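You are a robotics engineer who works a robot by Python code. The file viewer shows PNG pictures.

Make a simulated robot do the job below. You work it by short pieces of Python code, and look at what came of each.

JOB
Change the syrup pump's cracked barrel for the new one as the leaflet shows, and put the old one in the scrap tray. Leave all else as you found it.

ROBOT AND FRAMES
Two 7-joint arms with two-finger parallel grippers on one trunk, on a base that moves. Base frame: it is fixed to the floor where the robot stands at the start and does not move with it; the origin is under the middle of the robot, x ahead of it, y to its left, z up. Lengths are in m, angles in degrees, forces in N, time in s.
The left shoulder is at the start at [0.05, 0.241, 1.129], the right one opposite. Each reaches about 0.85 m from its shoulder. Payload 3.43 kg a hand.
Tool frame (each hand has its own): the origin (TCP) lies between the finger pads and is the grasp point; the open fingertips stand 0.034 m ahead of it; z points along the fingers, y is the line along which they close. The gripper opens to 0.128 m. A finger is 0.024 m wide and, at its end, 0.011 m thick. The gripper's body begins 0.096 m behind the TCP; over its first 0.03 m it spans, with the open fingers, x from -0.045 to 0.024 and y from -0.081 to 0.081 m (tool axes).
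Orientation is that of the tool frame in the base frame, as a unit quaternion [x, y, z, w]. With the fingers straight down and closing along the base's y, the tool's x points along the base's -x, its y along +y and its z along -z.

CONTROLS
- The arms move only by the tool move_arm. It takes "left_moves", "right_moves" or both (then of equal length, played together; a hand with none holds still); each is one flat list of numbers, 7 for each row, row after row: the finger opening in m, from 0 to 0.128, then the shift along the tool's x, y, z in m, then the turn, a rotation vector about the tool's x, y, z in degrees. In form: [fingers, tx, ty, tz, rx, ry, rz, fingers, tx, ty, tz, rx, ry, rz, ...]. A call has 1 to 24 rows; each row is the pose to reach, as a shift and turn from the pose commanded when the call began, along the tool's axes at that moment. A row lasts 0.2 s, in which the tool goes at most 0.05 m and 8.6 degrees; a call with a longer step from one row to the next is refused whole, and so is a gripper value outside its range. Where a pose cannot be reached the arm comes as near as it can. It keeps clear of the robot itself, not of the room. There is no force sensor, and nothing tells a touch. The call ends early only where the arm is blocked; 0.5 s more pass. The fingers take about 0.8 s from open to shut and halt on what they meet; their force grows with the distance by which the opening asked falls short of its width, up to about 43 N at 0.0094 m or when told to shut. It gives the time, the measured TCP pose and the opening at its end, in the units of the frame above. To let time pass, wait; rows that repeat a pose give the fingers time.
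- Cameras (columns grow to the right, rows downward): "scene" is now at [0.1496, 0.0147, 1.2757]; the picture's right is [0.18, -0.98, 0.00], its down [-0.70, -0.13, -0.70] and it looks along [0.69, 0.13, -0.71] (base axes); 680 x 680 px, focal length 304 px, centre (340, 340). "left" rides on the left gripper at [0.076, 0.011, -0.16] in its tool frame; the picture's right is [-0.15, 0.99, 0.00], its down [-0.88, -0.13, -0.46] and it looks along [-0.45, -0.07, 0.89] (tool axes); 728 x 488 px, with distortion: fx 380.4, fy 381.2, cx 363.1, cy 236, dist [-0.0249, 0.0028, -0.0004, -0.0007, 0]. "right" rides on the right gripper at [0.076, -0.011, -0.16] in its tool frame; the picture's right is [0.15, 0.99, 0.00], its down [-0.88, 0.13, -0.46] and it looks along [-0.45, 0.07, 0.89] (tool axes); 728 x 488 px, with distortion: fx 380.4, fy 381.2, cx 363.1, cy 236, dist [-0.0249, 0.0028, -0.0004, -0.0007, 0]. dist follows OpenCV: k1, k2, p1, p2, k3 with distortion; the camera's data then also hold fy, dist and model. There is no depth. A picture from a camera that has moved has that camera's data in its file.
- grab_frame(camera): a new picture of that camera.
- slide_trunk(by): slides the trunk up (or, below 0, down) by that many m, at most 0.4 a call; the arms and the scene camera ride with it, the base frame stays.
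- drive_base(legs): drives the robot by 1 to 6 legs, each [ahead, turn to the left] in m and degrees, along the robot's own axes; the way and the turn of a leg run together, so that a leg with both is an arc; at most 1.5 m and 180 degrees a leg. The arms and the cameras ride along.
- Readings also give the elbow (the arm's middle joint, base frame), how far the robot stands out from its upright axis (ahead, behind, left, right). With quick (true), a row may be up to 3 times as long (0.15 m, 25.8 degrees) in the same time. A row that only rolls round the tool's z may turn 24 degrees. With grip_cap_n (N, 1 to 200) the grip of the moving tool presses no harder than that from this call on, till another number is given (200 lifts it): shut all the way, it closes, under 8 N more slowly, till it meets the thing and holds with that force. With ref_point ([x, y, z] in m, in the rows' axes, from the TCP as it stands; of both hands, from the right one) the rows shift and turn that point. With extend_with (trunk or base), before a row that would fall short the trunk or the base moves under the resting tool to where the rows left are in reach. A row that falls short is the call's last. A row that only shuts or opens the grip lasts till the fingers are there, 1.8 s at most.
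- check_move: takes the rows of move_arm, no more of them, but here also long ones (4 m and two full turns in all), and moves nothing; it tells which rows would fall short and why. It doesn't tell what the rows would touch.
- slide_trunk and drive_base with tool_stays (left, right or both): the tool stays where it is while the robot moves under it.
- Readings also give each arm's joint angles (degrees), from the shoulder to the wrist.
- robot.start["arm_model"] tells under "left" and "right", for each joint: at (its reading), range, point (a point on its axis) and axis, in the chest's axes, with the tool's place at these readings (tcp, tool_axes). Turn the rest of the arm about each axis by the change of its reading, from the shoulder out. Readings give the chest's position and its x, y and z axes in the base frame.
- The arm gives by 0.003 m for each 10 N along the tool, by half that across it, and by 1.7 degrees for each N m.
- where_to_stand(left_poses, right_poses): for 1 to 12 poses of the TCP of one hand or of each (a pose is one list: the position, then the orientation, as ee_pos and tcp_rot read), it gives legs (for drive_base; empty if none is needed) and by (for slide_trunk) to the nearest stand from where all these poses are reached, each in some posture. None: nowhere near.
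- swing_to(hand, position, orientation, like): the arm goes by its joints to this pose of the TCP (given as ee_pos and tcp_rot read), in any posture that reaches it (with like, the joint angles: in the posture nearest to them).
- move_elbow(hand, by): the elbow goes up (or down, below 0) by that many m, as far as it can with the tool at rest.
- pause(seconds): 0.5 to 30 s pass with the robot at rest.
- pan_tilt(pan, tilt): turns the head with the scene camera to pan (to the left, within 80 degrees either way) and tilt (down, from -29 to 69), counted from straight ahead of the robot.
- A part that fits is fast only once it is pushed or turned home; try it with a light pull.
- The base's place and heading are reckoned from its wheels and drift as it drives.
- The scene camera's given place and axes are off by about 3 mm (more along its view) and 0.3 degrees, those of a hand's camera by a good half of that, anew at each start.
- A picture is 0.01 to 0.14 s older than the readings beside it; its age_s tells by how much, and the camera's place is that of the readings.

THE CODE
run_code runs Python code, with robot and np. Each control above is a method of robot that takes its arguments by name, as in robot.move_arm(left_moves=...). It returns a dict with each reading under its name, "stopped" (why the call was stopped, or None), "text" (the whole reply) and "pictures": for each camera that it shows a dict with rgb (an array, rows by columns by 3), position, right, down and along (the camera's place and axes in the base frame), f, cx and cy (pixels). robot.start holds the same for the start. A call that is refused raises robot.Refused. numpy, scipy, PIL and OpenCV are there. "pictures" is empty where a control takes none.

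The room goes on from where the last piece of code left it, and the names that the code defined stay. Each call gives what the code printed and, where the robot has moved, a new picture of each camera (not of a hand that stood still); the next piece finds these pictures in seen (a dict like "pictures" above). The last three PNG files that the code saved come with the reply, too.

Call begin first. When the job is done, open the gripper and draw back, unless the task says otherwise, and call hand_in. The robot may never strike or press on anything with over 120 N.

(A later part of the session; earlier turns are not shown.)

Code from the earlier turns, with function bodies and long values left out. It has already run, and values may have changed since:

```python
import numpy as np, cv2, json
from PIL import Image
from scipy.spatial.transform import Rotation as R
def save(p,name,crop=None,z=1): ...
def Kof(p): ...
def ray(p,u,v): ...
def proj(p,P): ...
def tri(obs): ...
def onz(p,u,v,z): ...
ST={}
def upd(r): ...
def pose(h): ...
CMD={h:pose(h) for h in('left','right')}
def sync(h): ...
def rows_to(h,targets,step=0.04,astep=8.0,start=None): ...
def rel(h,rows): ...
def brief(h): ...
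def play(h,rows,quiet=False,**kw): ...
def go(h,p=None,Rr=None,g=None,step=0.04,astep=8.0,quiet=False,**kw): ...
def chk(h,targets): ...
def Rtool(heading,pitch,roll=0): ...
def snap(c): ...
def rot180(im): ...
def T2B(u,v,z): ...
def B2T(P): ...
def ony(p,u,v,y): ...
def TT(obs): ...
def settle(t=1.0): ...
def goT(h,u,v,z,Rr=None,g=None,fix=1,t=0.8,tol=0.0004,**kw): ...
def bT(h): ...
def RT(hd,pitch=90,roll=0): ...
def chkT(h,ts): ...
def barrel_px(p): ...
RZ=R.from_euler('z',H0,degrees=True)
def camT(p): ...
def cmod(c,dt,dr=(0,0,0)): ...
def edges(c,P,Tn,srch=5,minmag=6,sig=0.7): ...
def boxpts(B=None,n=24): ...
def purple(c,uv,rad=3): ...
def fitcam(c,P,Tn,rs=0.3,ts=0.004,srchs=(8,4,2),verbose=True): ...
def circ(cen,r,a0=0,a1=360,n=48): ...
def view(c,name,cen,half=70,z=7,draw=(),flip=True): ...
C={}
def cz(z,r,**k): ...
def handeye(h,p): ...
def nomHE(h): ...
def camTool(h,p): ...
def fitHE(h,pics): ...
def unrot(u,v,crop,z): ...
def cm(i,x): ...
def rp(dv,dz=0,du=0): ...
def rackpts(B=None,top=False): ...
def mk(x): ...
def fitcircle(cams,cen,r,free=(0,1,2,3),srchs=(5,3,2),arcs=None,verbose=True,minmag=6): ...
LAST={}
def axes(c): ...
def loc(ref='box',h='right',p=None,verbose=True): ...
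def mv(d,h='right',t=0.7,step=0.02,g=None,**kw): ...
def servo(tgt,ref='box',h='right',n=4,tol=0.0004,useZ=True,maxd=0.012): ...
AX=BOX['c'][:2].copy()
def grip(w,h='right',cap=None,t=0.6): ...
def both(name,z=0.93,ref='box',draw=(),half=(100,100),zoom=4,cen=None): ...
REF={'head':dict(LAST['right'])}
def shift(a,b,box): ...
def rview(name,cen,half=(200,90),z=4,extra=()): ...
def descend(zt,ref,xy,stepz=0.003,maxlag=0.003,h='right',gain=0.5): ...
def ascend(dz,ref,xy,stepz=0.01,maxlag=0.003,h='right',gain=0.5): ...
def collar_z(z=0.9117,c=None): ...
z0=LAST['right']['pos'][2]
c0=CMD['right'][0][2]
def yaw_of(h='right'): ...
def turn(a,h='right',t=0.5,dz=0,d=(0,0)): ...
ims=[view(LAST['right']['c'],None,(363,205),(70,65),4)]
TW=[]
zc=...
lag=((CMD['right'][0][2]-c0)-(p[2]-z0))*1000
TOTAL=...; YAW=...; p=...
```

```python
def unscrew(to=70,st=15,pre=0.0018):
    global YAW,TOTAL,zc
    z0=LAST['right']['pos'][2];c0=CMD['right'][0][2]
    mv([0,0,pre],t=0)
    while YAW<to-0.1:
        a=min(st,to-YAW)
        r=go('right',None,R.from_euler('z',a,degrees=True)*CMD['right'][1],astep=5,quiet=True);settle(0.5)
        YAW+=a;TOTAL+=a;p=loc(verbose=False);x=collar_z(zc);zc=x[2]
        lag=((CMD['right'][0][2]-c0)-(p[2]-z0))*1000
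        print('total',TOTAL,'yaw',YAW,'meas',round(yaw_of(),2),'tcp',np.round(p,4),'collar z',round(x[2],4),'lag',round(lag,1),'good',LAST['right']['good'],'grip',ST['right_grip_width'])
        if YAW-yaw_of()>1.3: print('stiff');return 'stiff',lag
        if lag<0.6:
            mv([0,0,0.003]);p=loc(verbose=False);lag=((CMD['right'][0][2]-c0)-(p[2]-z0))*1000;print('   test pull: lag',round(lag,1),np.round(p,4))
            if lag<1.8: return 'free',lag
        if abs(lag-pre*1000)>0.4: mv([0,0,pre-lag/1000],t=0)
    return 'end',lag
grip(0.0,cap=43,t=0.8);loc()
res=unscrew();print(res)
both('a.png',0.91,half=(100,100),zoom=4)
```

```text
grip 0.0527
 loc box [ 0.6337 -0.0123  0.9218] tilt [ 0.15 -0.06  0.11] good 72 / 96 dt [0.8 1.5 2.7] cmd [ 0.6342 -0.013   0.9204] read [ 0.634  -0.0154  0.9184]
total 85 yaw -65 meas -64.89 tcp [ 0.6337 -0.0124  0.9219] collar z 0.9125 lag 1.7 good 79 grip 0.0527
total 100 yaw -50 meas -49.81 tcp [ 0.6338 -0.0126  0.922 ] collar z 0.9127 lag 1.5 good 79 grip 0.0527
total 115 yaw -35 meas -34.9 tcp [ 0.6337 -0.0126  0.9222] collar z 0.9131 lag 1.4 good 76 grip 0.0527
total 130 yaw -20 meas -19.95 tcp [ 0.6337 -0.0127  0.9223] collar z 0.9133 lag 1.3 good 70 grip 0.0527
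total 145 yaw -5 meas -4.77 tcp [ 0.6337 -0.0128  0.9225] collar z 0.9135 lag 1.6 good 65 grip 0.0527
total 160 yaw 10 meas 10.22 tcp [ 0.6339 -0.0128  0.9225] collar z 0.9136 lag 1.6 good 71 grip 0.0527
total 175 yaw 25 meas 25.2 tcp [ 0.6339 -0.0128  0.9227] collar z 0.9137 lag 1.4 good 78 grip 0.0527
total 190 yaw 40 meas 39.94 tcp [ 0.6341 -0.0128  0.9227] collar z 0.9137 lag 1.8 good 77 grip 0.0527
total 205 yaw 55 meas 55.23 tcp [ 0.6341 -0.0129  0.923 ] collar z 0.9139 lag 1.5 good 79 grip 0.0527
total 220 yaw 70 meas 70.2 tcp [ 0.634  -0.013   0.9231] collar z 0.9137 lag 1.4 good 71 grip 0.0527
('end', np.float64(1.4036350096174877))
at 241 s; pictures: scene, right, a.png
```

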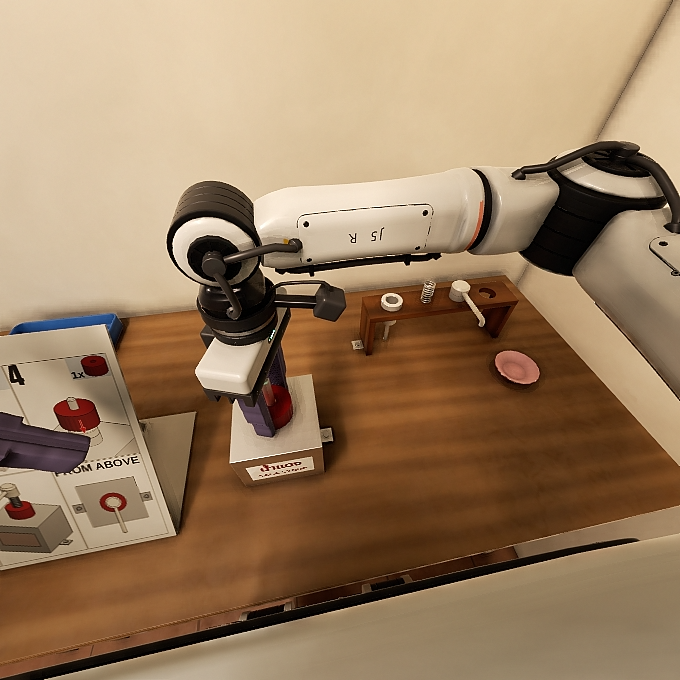

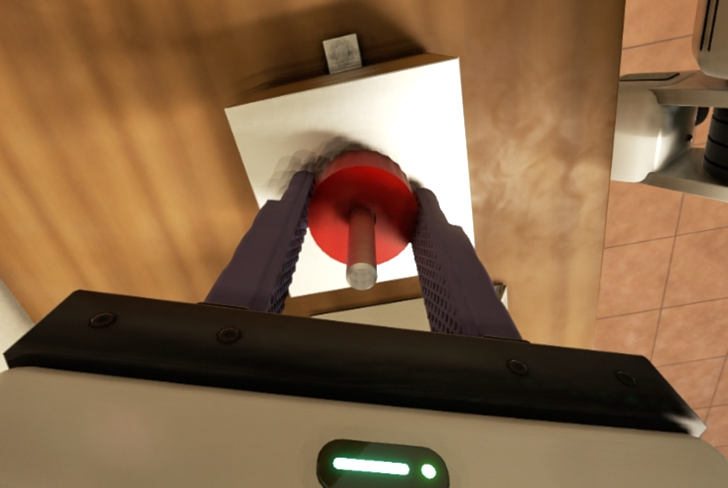

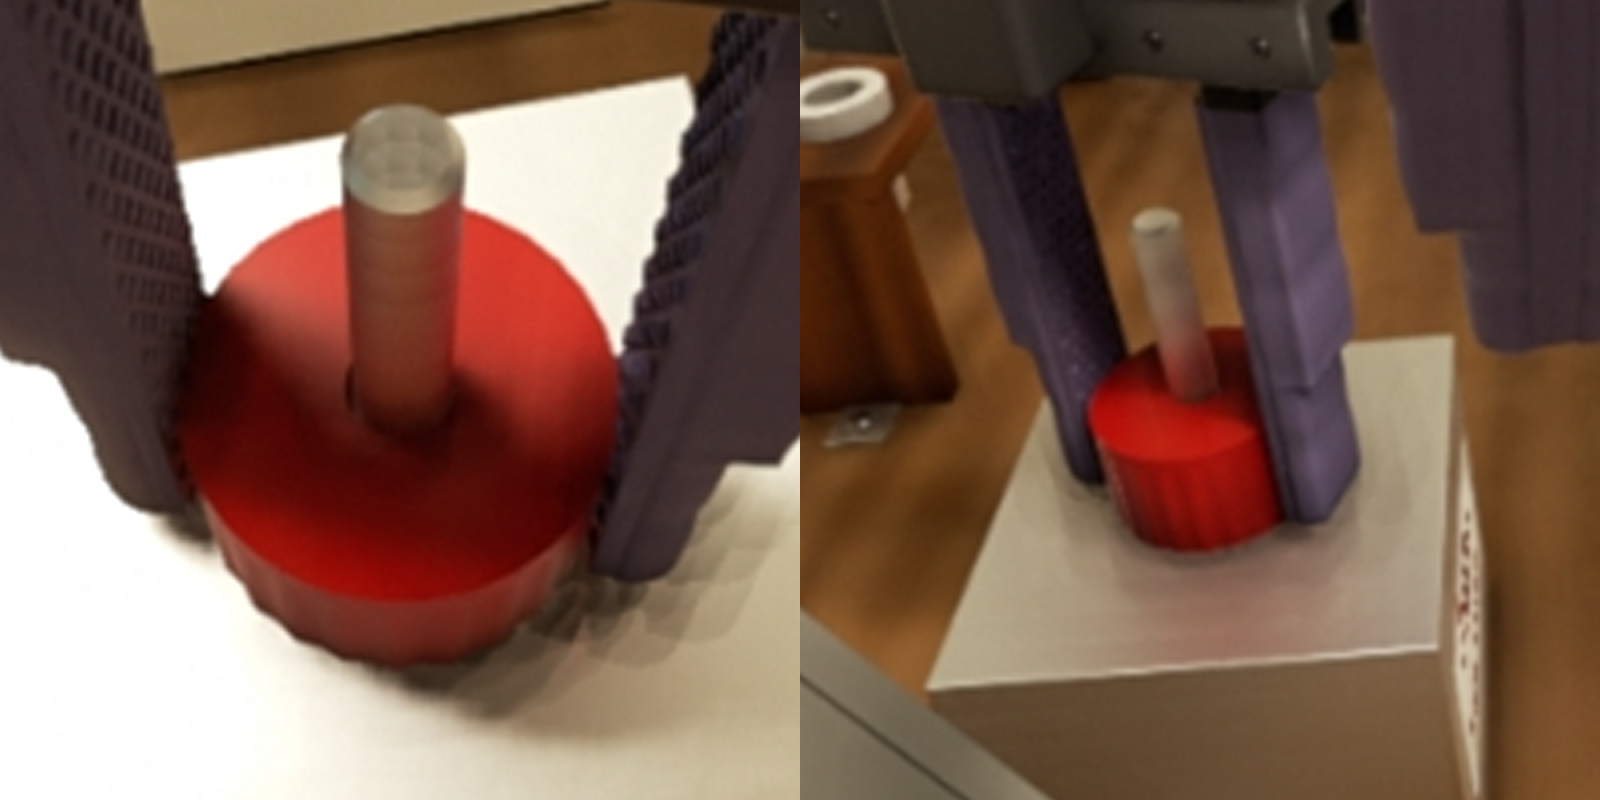

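```python
def regrip(to,zt,lag):
    global YAW
    mv([0,0,-lag/1000],t=0)
    grip(0.07)
    go('right',None,RT(to),astep=15,quiet=True);settle(0.8);YAW=to
    p=servo([*AX,zt],n=3,tol=0.0004)
    grip(0.0,cap=43,t=0.8);loc()
for k in range(2):
    regrip(-80,0.9214+TOTAL/360*0.003,res[1])
    res=unscrew();print(res)
    if res[0]!='end':break
both('a.png',0.91,half=(100,100),zoom=4)
```

```text
grip 0.0698
 loc box [ 0.6345 -0.0129  0.9235] tilt [0.18 0.31 0.28] good 74 / 96 dt [0.5 1.9 3.2] cmd [ 0.6342 -0.013   0.9217] read [ 0.633  -0.0154  0.9207]
 loc box [ 0.6331 -0.0118  0.9234] tilt [0.21 0.3  0.28] good 75 / 96 dt [0.9 1.6 2.8] cmd [ 0.6337 -0.0125  0.9215] read [ 0.6344 -0.0147  0.9212]
 loc box [ 0.6338 -0.0134  0.9224] tilt [0.17 0.29 0.28] good 75 / 96 dt [1.2 2.9 2.8] cmd [ 0.6344 -0.0131  0.9213] read [ 0.6325 -0.017   0.9191]
 loc box [ 0.6339 -0.0125  0.9233] tilt [0.17 0.21 0.3 ] good 74 / 96 dt [1.  1.4 2.7] cmd [ 0.6346 -0.0124  0.922 ] read [ 0.6345 -0.0145  0.92  ]
 grip 0.0528
 loc box [ 0.6337 -0.0124  0.9233] tilt [0.14 0.2  0.33] good 73 / 96 dt [1.  1.5 2.7] cmd [ 0.6346 -0.0124  0.922 ] read [ 0.6343 -0.0146  0.92  ]
total 235 yaw -65 meas -64.77 tcp [ 0.6339 -0.0125  0.9234] collar z 0.9138 lag 1.8 good 78 grip 0.0528
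total 250 yaw -50 meas -50.08 tcp [ 0.6339 -0.0125  0.9236] collar z 0.914 lag 1.6 good 80 grip 0.0528
total 265 yaw -35 meas -34.72 tcp [ 0.6338 -0.0126  0.9238] collar z 0.9143 lag 1.4 good 76 grip 0.0528
total 280 yaw -20 meas -19.99 tcp [ 0.6339 -0.0126  0.9238] collar z 0.9145 lag 1.7 good 68 grip 0.0528
total 295 yaw -5 meas -4.83 tcp [ 0.6339 -0.0126  0.924 ] collar z 0.9148 lag 1.6 good 66 grip 0.0528
total 310 yaw 10 meas 9.93 tcp [ 0.634  -0.0128  0.9241] collar z 0.9149 lag 1.5 good 71 grip 0.0528
total 325 yaw 25 meas 25.13 tcp [ 0.6339 -0.0127  0.9243] collar z 0.915 lag 1.2 good 80 grip 0.0528
total 340 yaw 40 meas 40.19 tcp [ 0.6341 -0.0127  0.9244] collar z 0.915 lag 1.7 good 77 grip 0.0528
total 355 yaw 55 meas 55.06 tcp [ 0.6341 -0.0128  0.9246] collar z 0.9152 lag 1.6 good 81 grip 0.0528
total 370 yaw 70 meas 70.24 tcp [ 0.6341 -0.0128  0.9247] collar z 0.915 lag 1.4 good 73 grip 0.0528
('end', np.float64(1.445105367007482))
 grip 0.0697
 loc box [ 0.6349 -0.0122  0.9253] tilt [0.15 0.07 0.22] good 73 / 96 dt [0.7 2.1 2.7] cmd [ 0.6346 -0.0124  0.9233] read [ 0.6348 -0.0156  0.9225]
 loc box [ 0.6341 -0.0126  0.9242] tilt [0.15 0.07 0.21] good 75 / 96 dt [0.8 1.8 2.5] cmd [ 0.6337 -0.0126  0.9226] read [ 0.6331 -0.0165  0.9211]
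 grip 0.0527
 loc box [ 0.6338 -0.0126  0.9242] tilt [0.13 0.1  0.26] good 74 / 96 dt [0.7 1.8 2.5] cmd [ 0.6337 -0.0126  0.9226] read [ 0.6328 -0.0165  0.9211]
total 385 yaw -65 meas -64.94 tcp [ 0.634  -0.0127  0.9242] collar z 0.9151 lag 1.7 good 79 grip 0.0527
total 400 yaw -50 meas -49.72 tcp [ 0.6341 -0.0127  0.9243] collar z 0.9153 lag 1.6 good 79 grip 0.0527
total 415 yaw -35 meas -34.92 tcp [ 0.6339 -0.0128  0.9246] collar z 0.9157 lag 1.4 good 75 grip 0.0527
total 430 yaw -20 meas -19.79 tcp [ 0.634  -0.0128  0.9247] collar z 0.9158 lag 1.7 good 70 grip 0.0527
total 445 yaw -5 meas -4.85 tcp [ 0.6341 -0.0127  0.9248] collar z 0.916 lag 1.5 good 66 grip 0.0527
total 460 yaw 10 meas 10.03 tcp [ 0.6342 -0.0126  0.9248] collar z 0.916 lag 1.6 good 74 grip 0.0527
total 475 yaw 25 meas 24.87 tcp [ 0.6341 -0.0125  0.9251] collar z 0.9162 lag 1.3 good 79 grip 0.0527
total 490 yaw 40 meas 40.09 tcp [ 0.6342 -0.0126  0.9252] collar z 0.9163 lag 1.7 good 76 grip 0.0527
total 505 yaw 55 meas 55.12 tcp [ 0.6342 -0.0127  0.9253] collar z 0.9164 lag 1.6 good 81 grip 0.0527
total 520 yaw 70 meas 70.39 tcp [ 0.6341 -0.0126  0.9255] collar z 0.9162 lag 1.4 good 71 grip 0.0527
('end', np.float64(1.4162238073828215))
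at 291 s; pictures: scene, a.png
```

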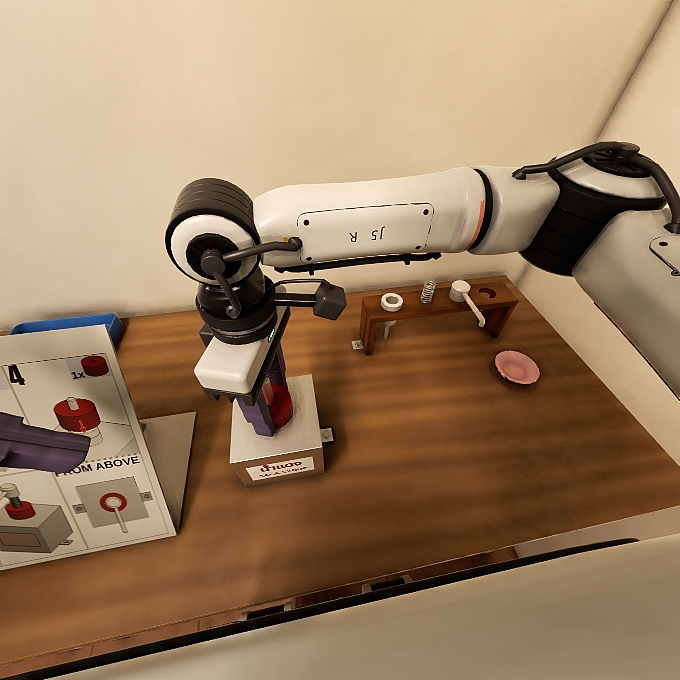

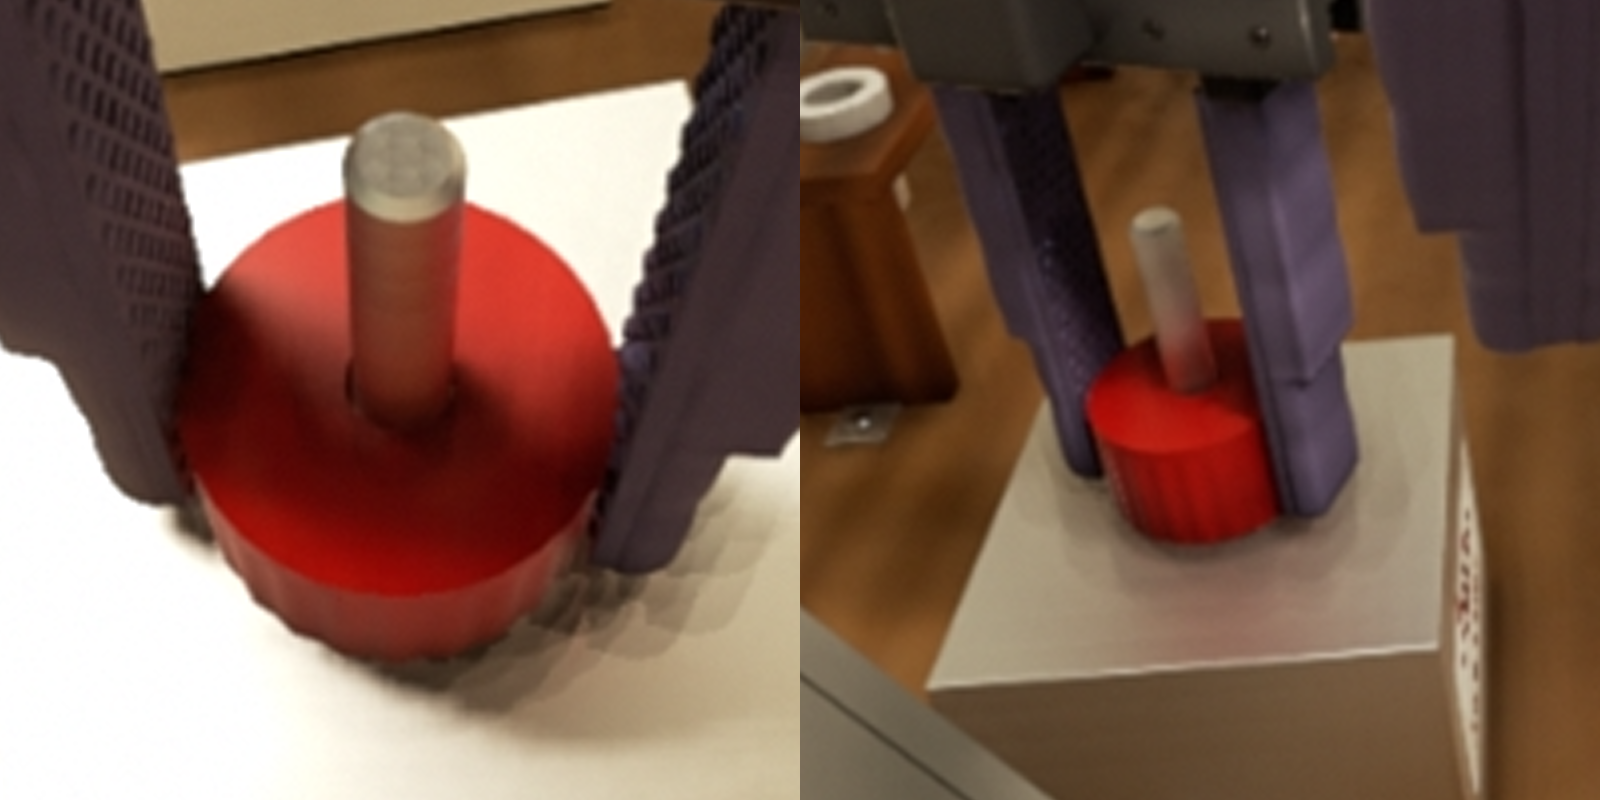

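```python
for k in range(2):
    regrip(-80,0.9214+TOTAL/360*0.003,res[1])
    res=unscrew();print(res)
    if res[0]!='end':break
both('a.png',0.91,half=(100,100),zoom=4)
```

```text
grip 0.0696
 loc box [ 0.6334 -0.0125  0.926 ] tilt [ 0.06 -0.06  0.17] good 74 / 96 dt [1.1 1.4 3.2] cmd [ 0.6337 -0.0126  0.9239] read [ 0.6321 -0.015   0.9217]
 loc box [ 0.6335 -0.0125  0.9249] tilt [0.07 0.01 0.17] good 74 / 96 dt [0.6 2.2 2.7] cmd [ 0.6343 -0.0127  0.9236] read [ 0.6324 -0.0138  0.9226]
 loc box [ 0.6347 -0.0117  0.926 ] tilt [0.04 0.03 0.18] good 72 / 96 dt [2.5 0.9 2.1] cmd [ 0.6347 -0.0127  0.9242] read [ 0.6339 -0.0154  0.9222]
 loc box [ 0.6345 -0.0127  0.926 ] tilt [0.04 0.04 0.16] good 74 / 96 dt [0.6 1.6 3.3] cmd [ 0.6341 -0.0133  0.924 ] read [ 0.6349 -0.0156  0.9219]
 grip 0.0527
 loc box [ 0.6338 -0.0127  0.9259] tilt [0.   0.05 0.17] good 74 / 96 dt [0.5 1.6 3.3] cmd [ 0.6341 -0.0133  0.924 ] read [ 0.6342 -0.0157  0.9218]
total 535 yaw -65 meas -65.08 tcp [ 0.6339 -0.0128  0.926 ] collar z 0.9163 lag 1.7 good 81 grip 0.0527
total 550 yaw -50 meas -49.77 tcp [ 0.6341 -0.0128  0.9261] collar z 0.9164 lag 1.6 good 80 grip 0.0527
total 565 yaw -35 meas -34.77 tcp [ 0.634  -0.0128  0.9262] collar z 0.9167 lag 1.4 good 77 grip 0.0527
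total 580 yaw -20 meas -20.01 tcp [ 0.634  -0.0127  0.9263] collar z 0.9169 lag 1.4 good 68 grip 0.0527
total 595 yaw -5 meas -4.9 tcp [ 0.6341 -0.0127  0.9265] collar z 0.9171 lag 1.6 good 67 grip 0.0527
total 610 yaw 10 meas 10.28 tcp [ 0.6341 -0.0126  0.9266] collar z 0.9172 lag 1.5 good 73 grip 0.0527
total 625 yaw 25 meas 25.27 tcp [ 0.6342 -0.0126  0.9267] collar z 0.9174 lag 1.4 good 79 grip 0.0527
total 640 yaw 40 meas 40.06 tcp [ 0.6343 -0.0126  0.9269] collar z 0.9175 lag 1.7 good 78 grip 0.0527
total 655 yaw 55 meas 55.27 tcp [ 0.6344 -0.0126  0.927 ] collar z 0.9175 lag 1.6 good 81 grip 0.0527
total 670 yaw 70 meas 70.44 tcp [ 0.6341 -0.0127  0.9271] collar z 0.9173 lag 1.4 good 70 grip 0.0527
('end', np.float64(1.4466897029010717))
 grip 0.0696
 loc box [ 0.6339 -0.0134  0.927 ] tilt [0.11 0.1  0.18] good 76 / 96 dt [1.  2.3 3.3] cmd [ 0.6341 -0.0133  0.9252] read [ 0.6325 -0.0162  0.9241]
 loc box [ 0.634  -0.0124  0.9269] tilt [0.09 0.03 0.19] good 74 / 96 dt [0.7 2.5 3.4] cmd [ 0.6342 -0.0124  0.9253] read [ 0.6339 -0.0148  0.9239]
 grip 0.0526
 loc box [ 0.6337 -0.0125  0.9269] tilt [ 0.07 -0.    0.22] good 74 / 96 dt [0.4 2.5 3.3] cmd [ 0.6342 -0.0124  0.9253] read [ 0.6338 -0.0149  0.9239]
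total 685 yaw -65 meas -65.13 tcp [ 0.6338 -0.0125  0.9269] collar z 0.9177 lag 1.7 good 79 grip 0.0526
total 700 yaw -50 meas -49.88 tcp [ 0.6339 -0.0125  0.927 ] collar z 0.9177 lag 1.6 good 78 grip 0.0526
total 715 yaw -35 meas -34.82 tcp [ 0.6338 -0.0126  0.9272] collar z 0.918 lag 1.5 good 77 grip 0.0526
total 730 yaw -20 meas -19.83 tcp [ 0.6337 -0.0127  0.9273] collar z 0.9183 lag 1.3 good 67 grip 0.0526
total 745 yaw -5 meas -5.08 tcp [ 0.6339 -0.0127  0.9274] collar z 0.9184 lag 1.7 good 66 grip 0.0526
total 760 yaw 10 meas 10.33 tcp [ 0.6339 -0.0127  0.9276] collar z 0.9186 lag 1.5 good 72 grip 0.0526
total 775 yaw 25 meas 25.36 tcp [ 0.634  -0.0127  0.9277] collar z 0.9186 lag 1.4 good 80 grip 0.0526
total 790 yaw 40 meas 40.23 tcp [ 0.6341 -0.0128  0.928 ] collar z 0.9188 lag 1.6 good 79 grip 0.0526
total 805 yaw 55 meas 55.15 tcp [ 0.6341 -0.0128  0.9279] collar z 0.9189 lag 1.6 good 83 grip 0.0526
total 820 yaw 70 meas 70.45 tcp [ 0.6342 -0.0128  0.928 ] collar z 0.9183 lag 1.6 good 71 grip 0.0526
('end', np.float64(1.5700248884291668))
at 341 s; pictures: scene, a.png
```

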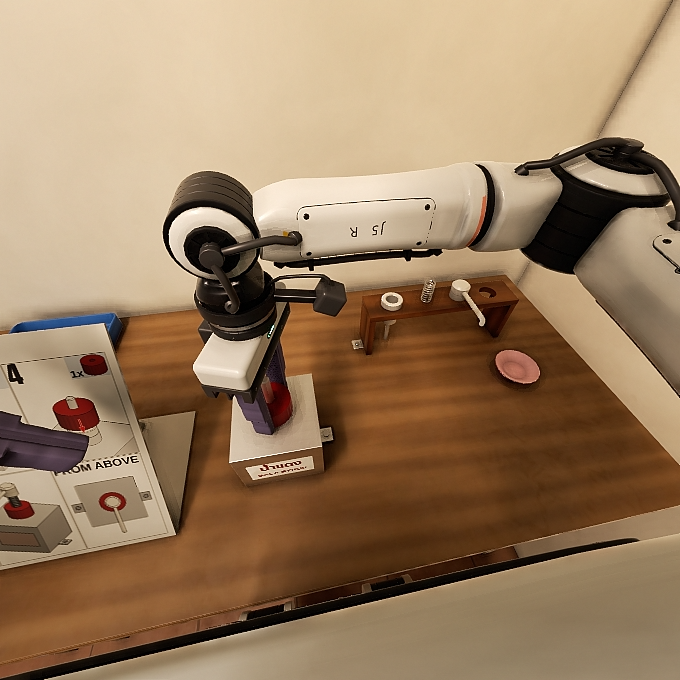

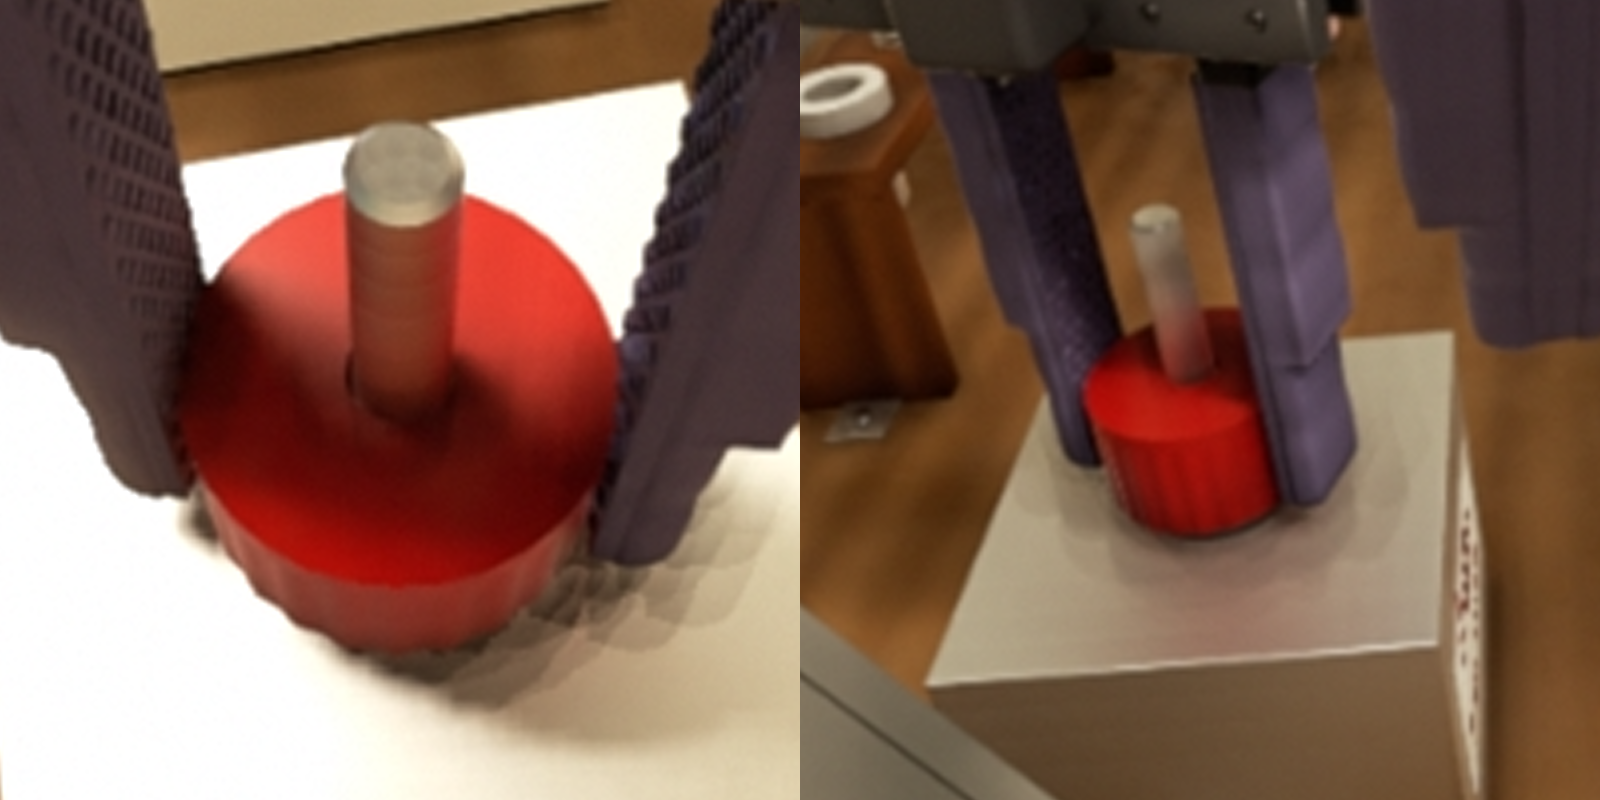

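```python
for k in range(3):
    regrip(-80,0.9214+TOTAL/360*0.003,res[1])
    res=unscrew();print(res)
    if res[0]!='end':break
both('a.png',0.91,half=(100,100),zoom=4)
```

```text
grip 0.0695
 loc box [ 0.6347 -0.0125  0.9276] tilt [0.11 0.23 0.31] good 77 / 96 dt [0.7 2.  1.4] cmd [ 0.6342 -0.0124  0.9264] read [ 0.6338 -0.0149  0.9239]
 loc box [ 0.6337 -0.0123  0.9285] tilt [0.08 0.17 0.32] good 75 / 96 dt [-0.8  2.4  3.7] cmd [ 0.6335 -0.0124  0.927 ] read [ 0.634  -0.0154  0.9266]
 grip 0.0527
 loc box [ 0.6337 -0.0123  0.9284] tilt [0.05 0.08 0.36] good 74 / 96 dt [-1.   2.5  3.5] cmd [ 0.6335 -0.0124  0.927 ] read [ 0.634  -0.0154  0.9266]
total 835 yaw -65 meas -64.82 tcp [ 0.6338 -0.0124  0.9285] collar z 0.9188 lag 1.7 good 79 grip 0.0527
total 850 yaw -50 meas -49.98 tcp [ 0.6338 -0.0125  0.9287] collar z 0.9189 lag 1.6 good 78 grip 0.0527
total 865 yaw -35 meas -34.84 tcp [ 0.6337 -0.0125  0.9288] collar z 0.9193 lag 1.4 good 77 grip 0.0527
total 880 yaw -20 meas -20.17 tcp [ 0.6337 -0.0126  0.929 ] collar z 0.9194 lag 1.7 good 67 grip 0.0527
total 895 yaw -5 meas -5.16 tcp [ 0.6337 -0.0126  0.9291] collar z 0.9196 lag 1.5 good 66 grip 0.0527
total 910 yaw 10 meas 10.02 tcp [ 0.6338 -0.0127  0.9292] collar z 0.9199 lag 1.4 good 72 grip 0.0527
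total 925 yaw 25 meas 25.12 tcp [ 0.6338 -0.0128  0.9295] collar z 0.92 lag 1.6 good 80 grip 0.0527
total 940 yaw 40 meas 39.88 tcp [ 0.6339 -0.0128  0.9294] collar z 0.9199 lag 1.6 good 79 grip 0.0527
total 955 yaw 55 meas 55.3 tcp [ 0.634  -0.013   0.9296] collar z 0.9199 lag 1.4 good 81 grip 0.0527
total 970 yaw 70 meas 70.36 tcp [ 0.634  -0.013   0.9298] collar z 0.92 lag 1.2 good 73 grip 0.0527
('end', np.float64(1.2214572645524724))
 grip 0.0697
 loc box [ 0.6332 -0.0122  0.9309] tilt [0.05 0.38 0.36] good 77 / 96 dt [1.4 0.9 2.5] cmd [ 0.6335 -0.0124  0.929 ] read [ 0.6331 -0.0155  0.9278]
 loc box [ 0.6334 -0.0112  0.9289] tilt [0.06 0.42 0.37] good 76 / 96 dt [1.8 1.4 2.7] cmd [ 0.6344 -0.0127  0.9276] read [ 0.6343 -0.0146  0.9254]
 loc box [ 0.6345 -0.0129  0.9288] tilt [0.06 0.28 0.38] good 75 / 96 dt [-0.2  1.7  2.9] cmd [ 0.6349 -0.0138  0.9281] read [ 0.6336 -0.0163  0.924 ]
 loc box [ 0.6345 -0.0129  0.9299] tilt [0.03 0.3  0.39] good 75 / 96 dt [-0.6  2.4  3.5] cmd [ 0.6345 -0.0134  0.9286] read [ 0.6348 -0.0157  0.9262]
 grip 0.0529
 loc box [ 0.6338 -0.0128  0.9297] tilt [ 0.05  0.19 -0.01] good 75 / 96 dt [1.2 2.4 2.8] cmd [ 0.6345 -0.0134  0.9286] read [ 0.6337 -0.0161  0.9264]
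total 985 yaw -65 meas -64.79 tcp [ 0.634  -0.0127  0.9298] collar z 0.92 lag 1.7 good 80 grip 0.0529
total 1000 yaw -50 meas -49.72 tcp [ 0.6341 -0.0128  0.93  ] collar z 0.9202 lag 1.6 good 79 grip 0.0529
total 1015 yaw -35 meas -34.74 tcp [ 0.634  -0.0127  0.9302] collar z 0.9205 lag 1.3 good 77 grip 0.0529
total 1030 yaw -20 meas -19.66 tcp [ 0.6341 -0.0128  0.9304] collar z 0.9207 lag 1.7 good 69 grip 0.0529
total 1045 yaw -5 meas -5.08 tcp [ 0.6342 -0.0128  0.9305] collar z 0.921 lag 1.5 good 71 grip 0.0529
total 1060 yaw 10 meas 10.16 tcp [ 0.6342 -0.0127  0.9306] collar z 0.9211 lag 1.4 good 73 grip 0.0529
total 1075 yaw 25 meas 25.15 tcp [ 0.6342 -0.0126  0.9307] collar z 0.9211 lag 1.3 good 78 grip 0.0529
total 1090 yaw 40 meas 39.97 tcp [ 0.6345 -0.0135  0.9335] collar z 0.9242 lag -1.0 good 78 grip 0.0529
   test pull: lag 0.1 [ 0.6342 -0.0147  0.9354]
('free', np.float64(0.07070737874570465))
at 389 s; pictures: scene, right, a.png
```

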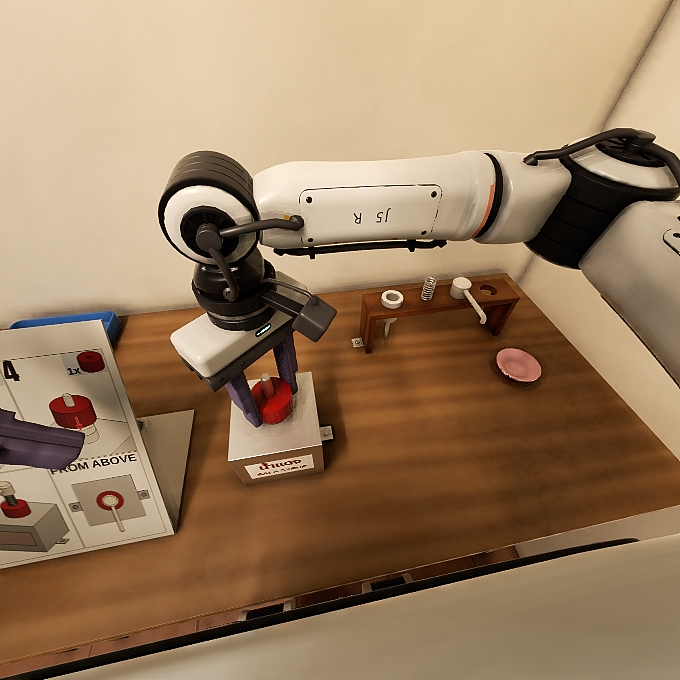

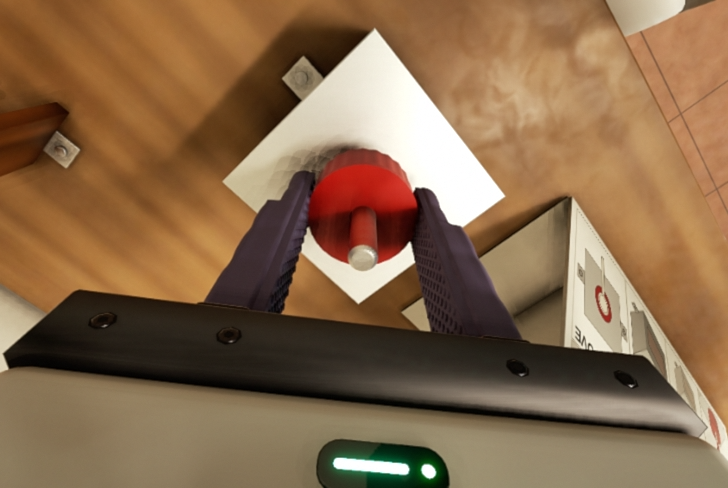

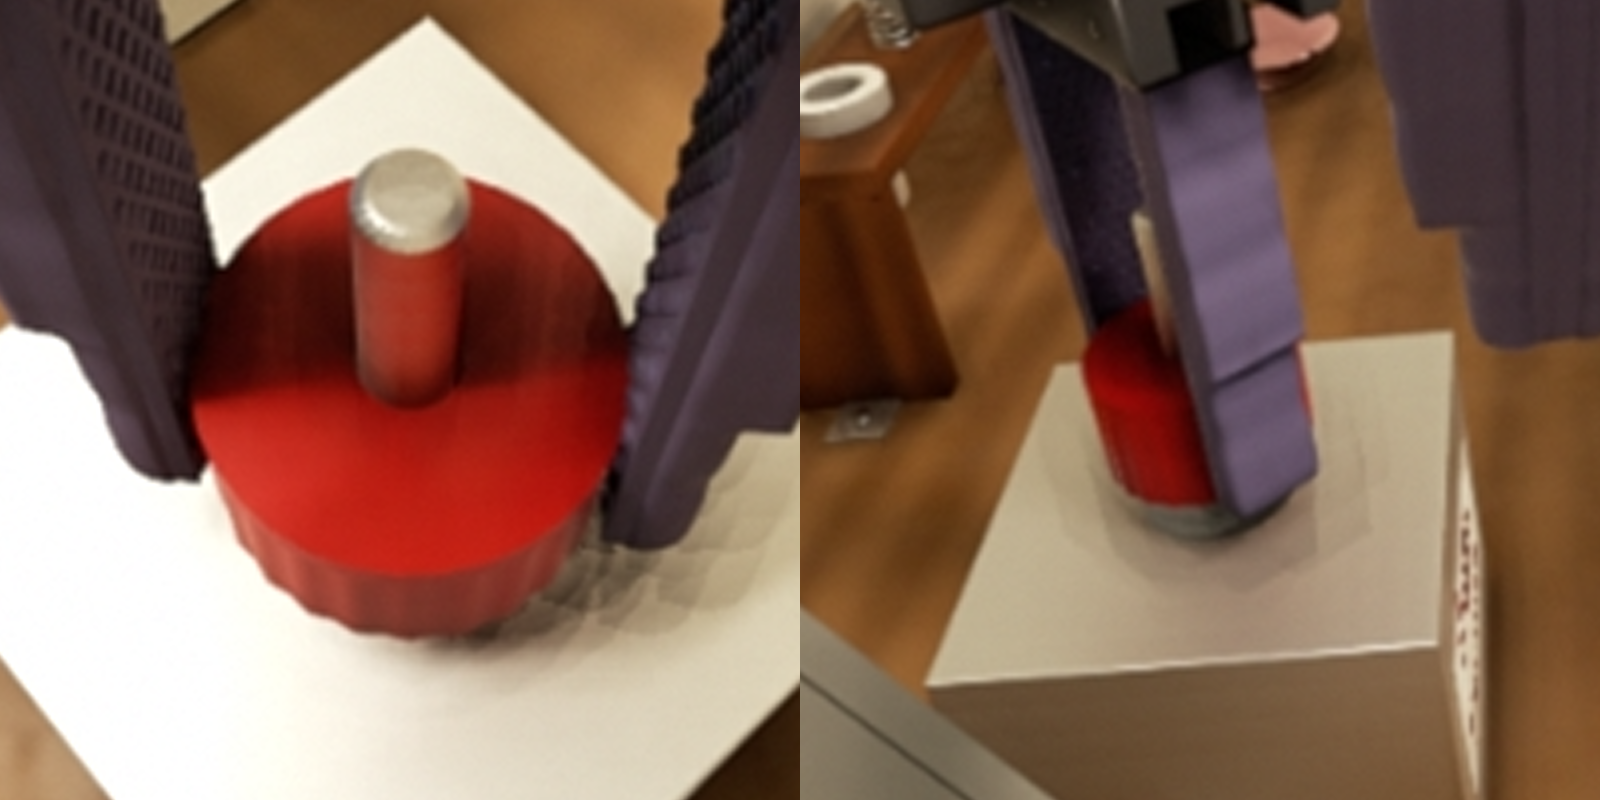

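```python
mv([0,0.0015,0.002]);p=loc()
ascend(0.030,'box',AX,stepz=0.0075)
both('b.png',0.93,half=(100,100),zoom=4)
ascend(0.05,'box',AX,stepz=0.0125)
REF['collar_free']=dict(LAST['right'])
both('a.png',0.95,half=(100,100),zoom=4)
```

```text
loc box [ 0.6345 -0.0136  0.9373] tilt [-0.05 -0.   -0.18] good 78 / 96 dt [-0.5 -0.7  2.3] cmd [ 0.6345 -0.0119  0.9364] read [ 0.634  -0.0144  0.9347]
 loc box [ 0.6341 -0.0126  0.9455] tilt [-0.06 -0.01 -0.17] good 78 / 96 dt [-1.1 -0.9  2.6] cmd [ 0.6342 -0.0114  0.9439] read [ 0.6347 -0.0138  0.9433]
   lag mm -0.6
 loc box [ 0.6342 -0.0125  0.9525] tilt [-0.01 -0.08 -0.18] good 78 / 96 dt [-0.  -0.3  2.5] cmd [ 0.6342 -0.0113  0.9514] read [ 0.6329 -0.0142  0.9495]
   lag mm -0.2
 loc box [ 0.6342 -0.0127  0.9601] tilt [-0.03  0.01 -0.18] good 72 / 96 dt [-0.8 -0.3  2.5] cmd [ 0.6341 -0.0113  0.9589] read [ 0.633  -0.0144  0.9575]
   lag mm -0.3
 loc box [ 0.6341 -0.0125  0.967 ] tilt [-0.   -0.02 -0.16] good 66 / 96 dt [-0.8 -0.4  1.8] cmd [ 0.634  -0.0112  0.9664] read [ 0.6332 -0.0138  0.9639]
   lag mm 0.3
 loc box [ 0.6347 -0.0133  0.9802] tilt [-0.01 -0.   -0.15] good 64 / 96 dt [-0.1  1.4  2.2] cmd [ 0.634  -0.0112  0.9789] read [ 0.6349 -0.0148  0.9768]
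   lag mm -0.7
 loc box [ 0.6339 -0.013   0.9932] tilt [ 0.01 -0.02 -0.15] good 63 / 96 dt [-0.1  0.   2.5] cmd [ 0.6336 -0.0108  0.9914] read [ 0.6338 -0.0138  0.9903]
   lag mm -1.2
 loc box [ 0.6327 -0.0127  1.0056] tilt [-0.05 -0.06 -0.16] good 63 / 96 dt [-0.  -0.5  1.5] cmd [ 0.6336 -0.0105  1.0039] read [ 0.6312 -0.0141  1.0022]
   lag mm -1.1
 loc box [ 0.6326 -0.0119  1.0187] tilt [ 0.02 -0.08 -0.16] good 65 / 96 dt [1.  0.3 3.4] cmd [ 0.6343 -0.0104  1.0164] read [ 0.6322 -0.0139  1.0157]
   lag mm -1.7
at 401 s; pictures: scene, right, b.png, a.png
```

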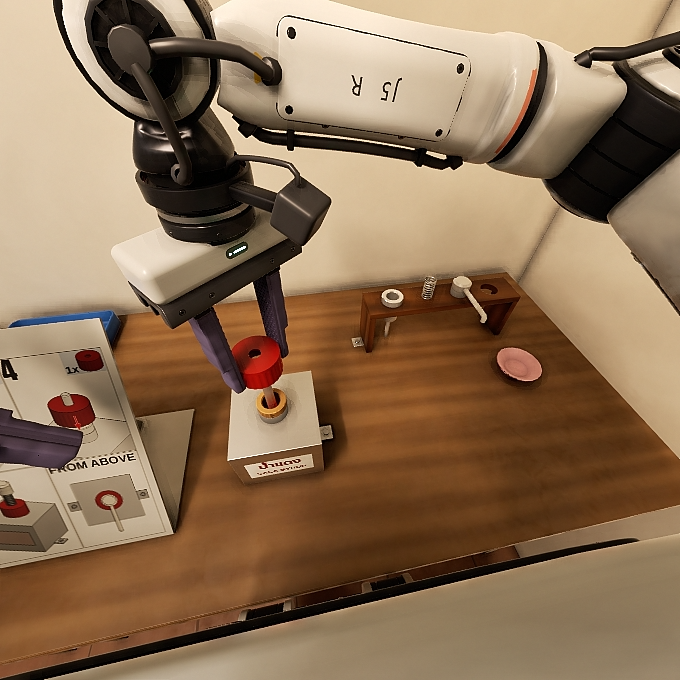

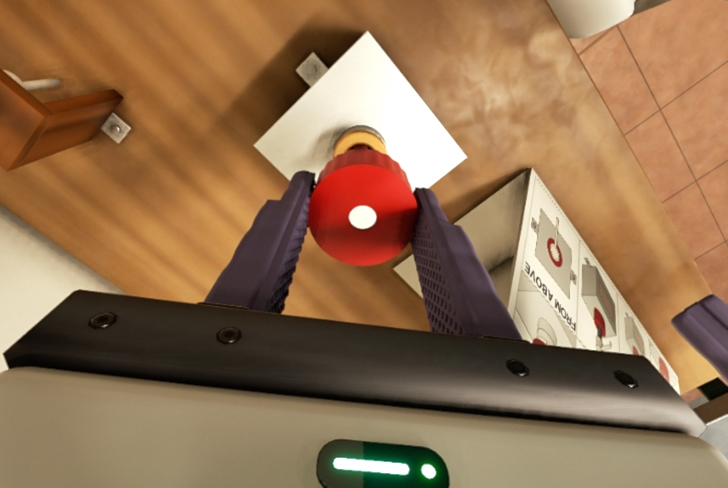

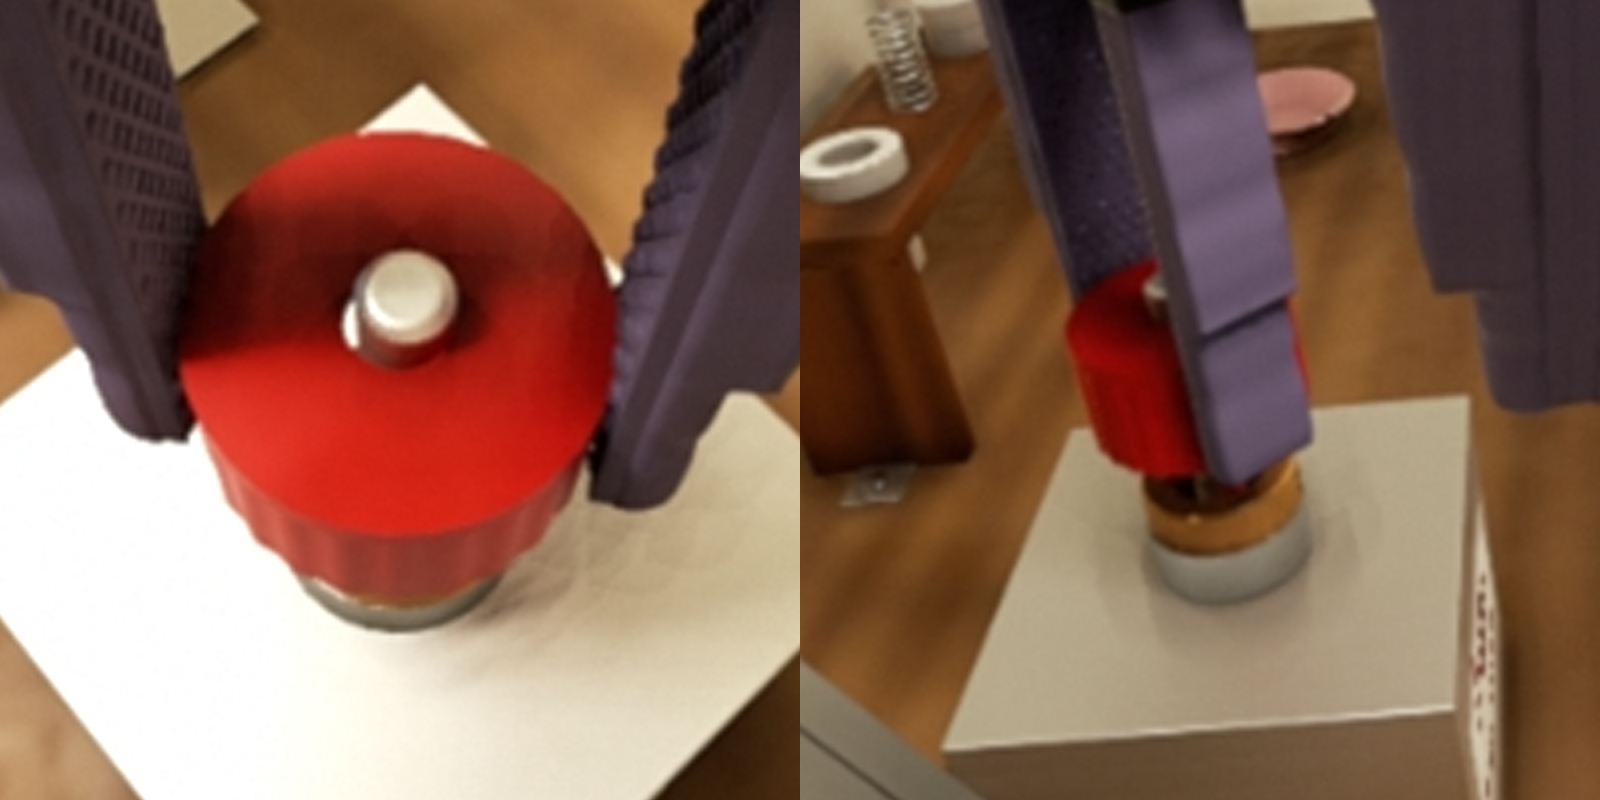

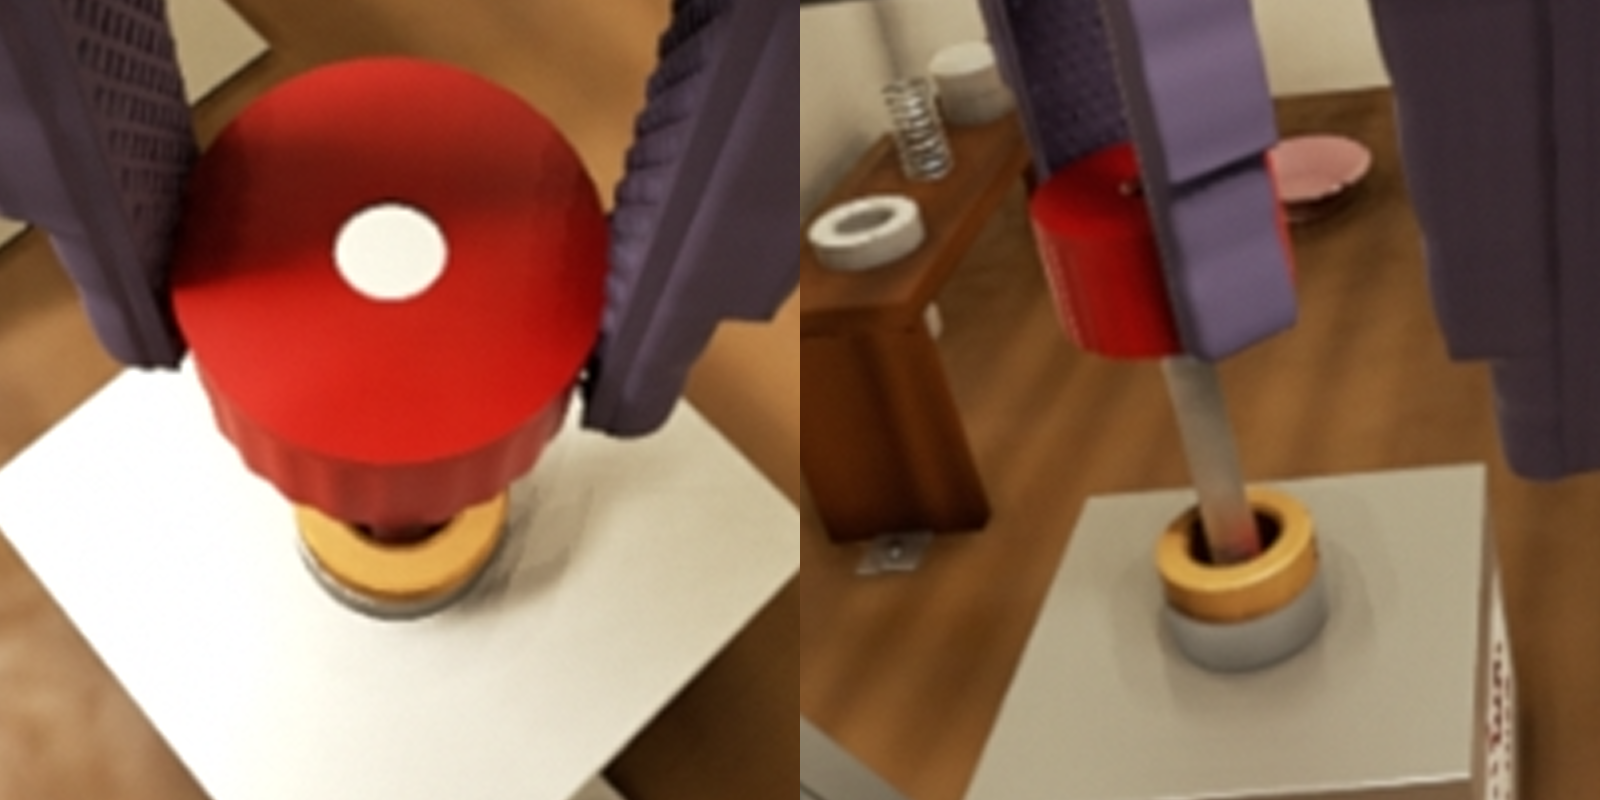

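```python
o,d=ray(C['p2'],*unrot(868,1192,(200,170),4));X=np.array([0.694,-0.0725]);t=((X-o[:2])@d[:2])/(d[:2]@d[:2]);print('box bottom',o+t*d)
mv([0,0,0.01],t=0)
goT('right',0.62,-0.20,1.02,RT(0),fix=0,t=0.5)
goT('right',0.62,-0.20,0.835,fix=0)
zs=[]
for i in range(12):
    mv([0,0,-0.002],t=0.5);z=pose('right')[0][2];e=z-CMD['right'][0][2];zs.append(e);print(round(z,4),round(e*1000,1))
    if i>=2 and e>np.mean(zs[:3])+0.0018:break
```

```text
box bottom [ 0.69442794 -0.07273654  0.78205605]
right T [ 0.6185 -0.2027  1.0183] err mm [-1.5 -2.7 -1.7] rot err [-0.09 -0.13 -0.08] grip 0.0529 J [105.0, 41.8, -81.1, 118.3, -70.8, 101.1, -101.1] elb [ 0.54 -0.49  1.19] t 403.6
right T [ 0.6197 -0.2006  0.8316] err mm [-0.3 -0.6 -3.4] rot err [-0.09 -0.13 -0.08] grip 0.0529 J [83.6, 43.0, -96.4, 122.3, -99.8, 83.6, -100.2] elb [ 0.55 -0.49  1.11] t 405.9
0.8289 -4.1
0.8283 -2.7
0.8258 -3.2
0.8254 -1.6
0.8233 -1.7
0.8209 -2.1
0.8181 -2.9
0.8177 -1.3
at 414 s; pictures: scene, right
```

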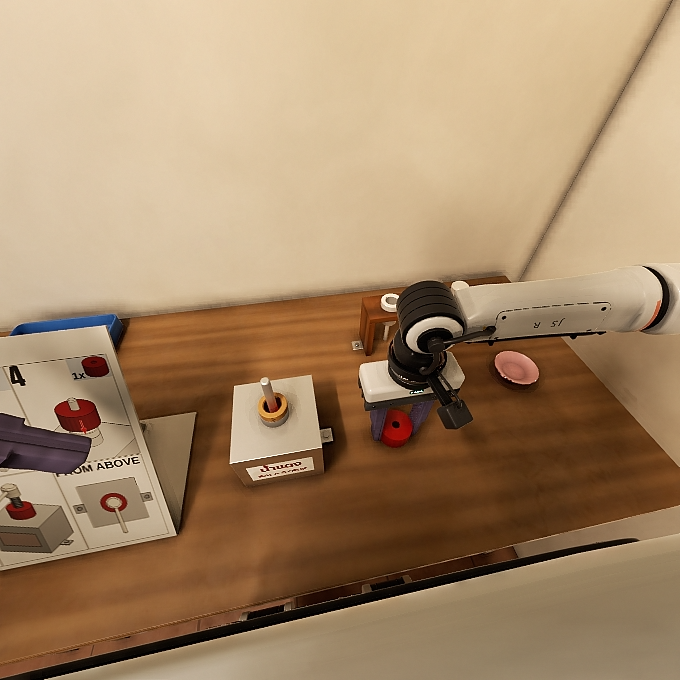

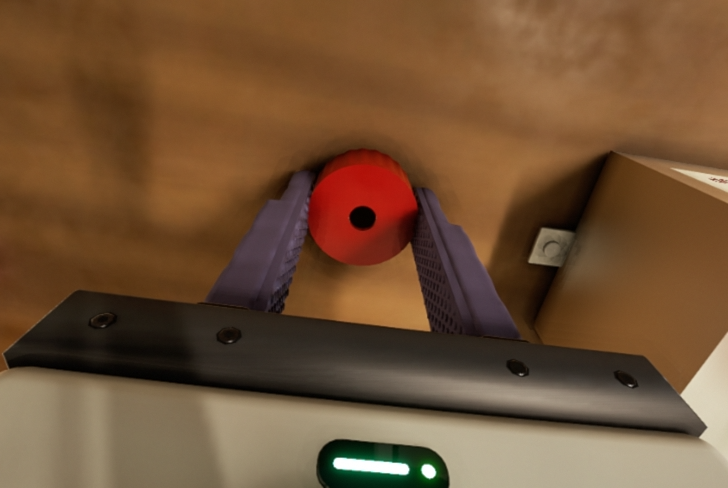

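```python
pa=snap('right')
for i in range(3):
    mv([0,0,-0.001],t=0.5);z=pose('right')[0][2];e=z-CMD['right'][0][2];pb=snap('right');s=shift(pa['rgb'],pb['rgb'],(520,140,660,270));print(round(z,4),round(e*1000,1),s);pa=pb
    if np.abs(s[0]).max()<0.2:break
REF['collar_table']=dict(p=pb,read=B2T(pose('right')[0]),cmd=B2T(CMD['right'][0]))
grip(0.072);pc=snap('right');print(shift(pb['rgb'],pc['rgb'],(325,152,400,262)),shift(pb['rgb'],pc['rgb'],(520,140,660,270)));bT('right')
REF['collar_open']=dict(p=pc,read=B2T(pose('right')[0]),cmd=B2T(CMD['right'][0]))
mv([0,0,0.06],t=0)
goT('right',0.62,-0.20,1.03,fix=0,t=0.5)
goT('right',0.635,-0.0115,1.03,fix=0,g=0.06)
servo([*AX,1.03],n=1,tol=0.001)
REF['nocollar']=dict(LAST['right'])
D=[cz(0.908,0.02),cz(0.908,0.0118),cz(0.896,0.021),cz(0.9645,0.006)]
both('a.png',0.92,half=(60,60),zoom=7,draw=D)
both('b.png',0.92,half=(60,60),zoom=7)
```

```text
0.816 -2.0 (array([0.83, 0.5 ]), 1.0)
0.816 -1.0 (array([0., 0.]), 1.0)
 grip 0.0716
(array([0.  , 1.83]), 0.93) (array([1.17, 1.5 ]), 1.0)
right T [ 0.6198 -0.2021  0.8147] err mm [-0.2 -2.1 -2.3] rot err [-0.09 -0.13 -0.08] grip 0.0716 J [81.7, 42.8, -97.6, 121.6, -102.2, 82.1, -100.3] elb [ 0.55 -0.49  1.1 ] t 417.6
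right T [ 0.6188 -0.2006  1.0303] err mm [-1.2 -0.6  0.3] rot err [-0.09 -0.13 -0.08] grip 0.0716 J [104.1, 41.5, -79.3, 118.1, -70.9, 102.4, -100.7] elb [ 0.55 -0.48  1.2 ] t 420.4
right T [ 0.6333 -0.0134  1.0279] err mm [-1.7 -1.9 -2.1] rot err [ 0.11  0.02 -0.08] grip 0.0596 J [105.9, 6.6, -83.1, 93.8, -73.5, 97.3, -91.1] elb [ 0.61 -0.31  1.22] t 422.6
 loc box [ 0.6331 -0.011   1.0327] tilt [-0.02  0.04  0.07] good 79 / 96 dt [-0.1  1.8  1.4] cmd [ 0.635  -0.0115  1.03  ] read [ 0.6333 -0.0134  1.0279]
 loc box [ 0.6351 -0.0136  1.0284] tilt [-0.02  0.05  0.01] good 77 / 96 dt [-0.7  1.2  2.7] cmd [ 0.6359 -0.013   1.0273] read [ 0.6352 -0.0158  1.0255]
at 424 s; pictures: scene, right, a.png, b.png
```

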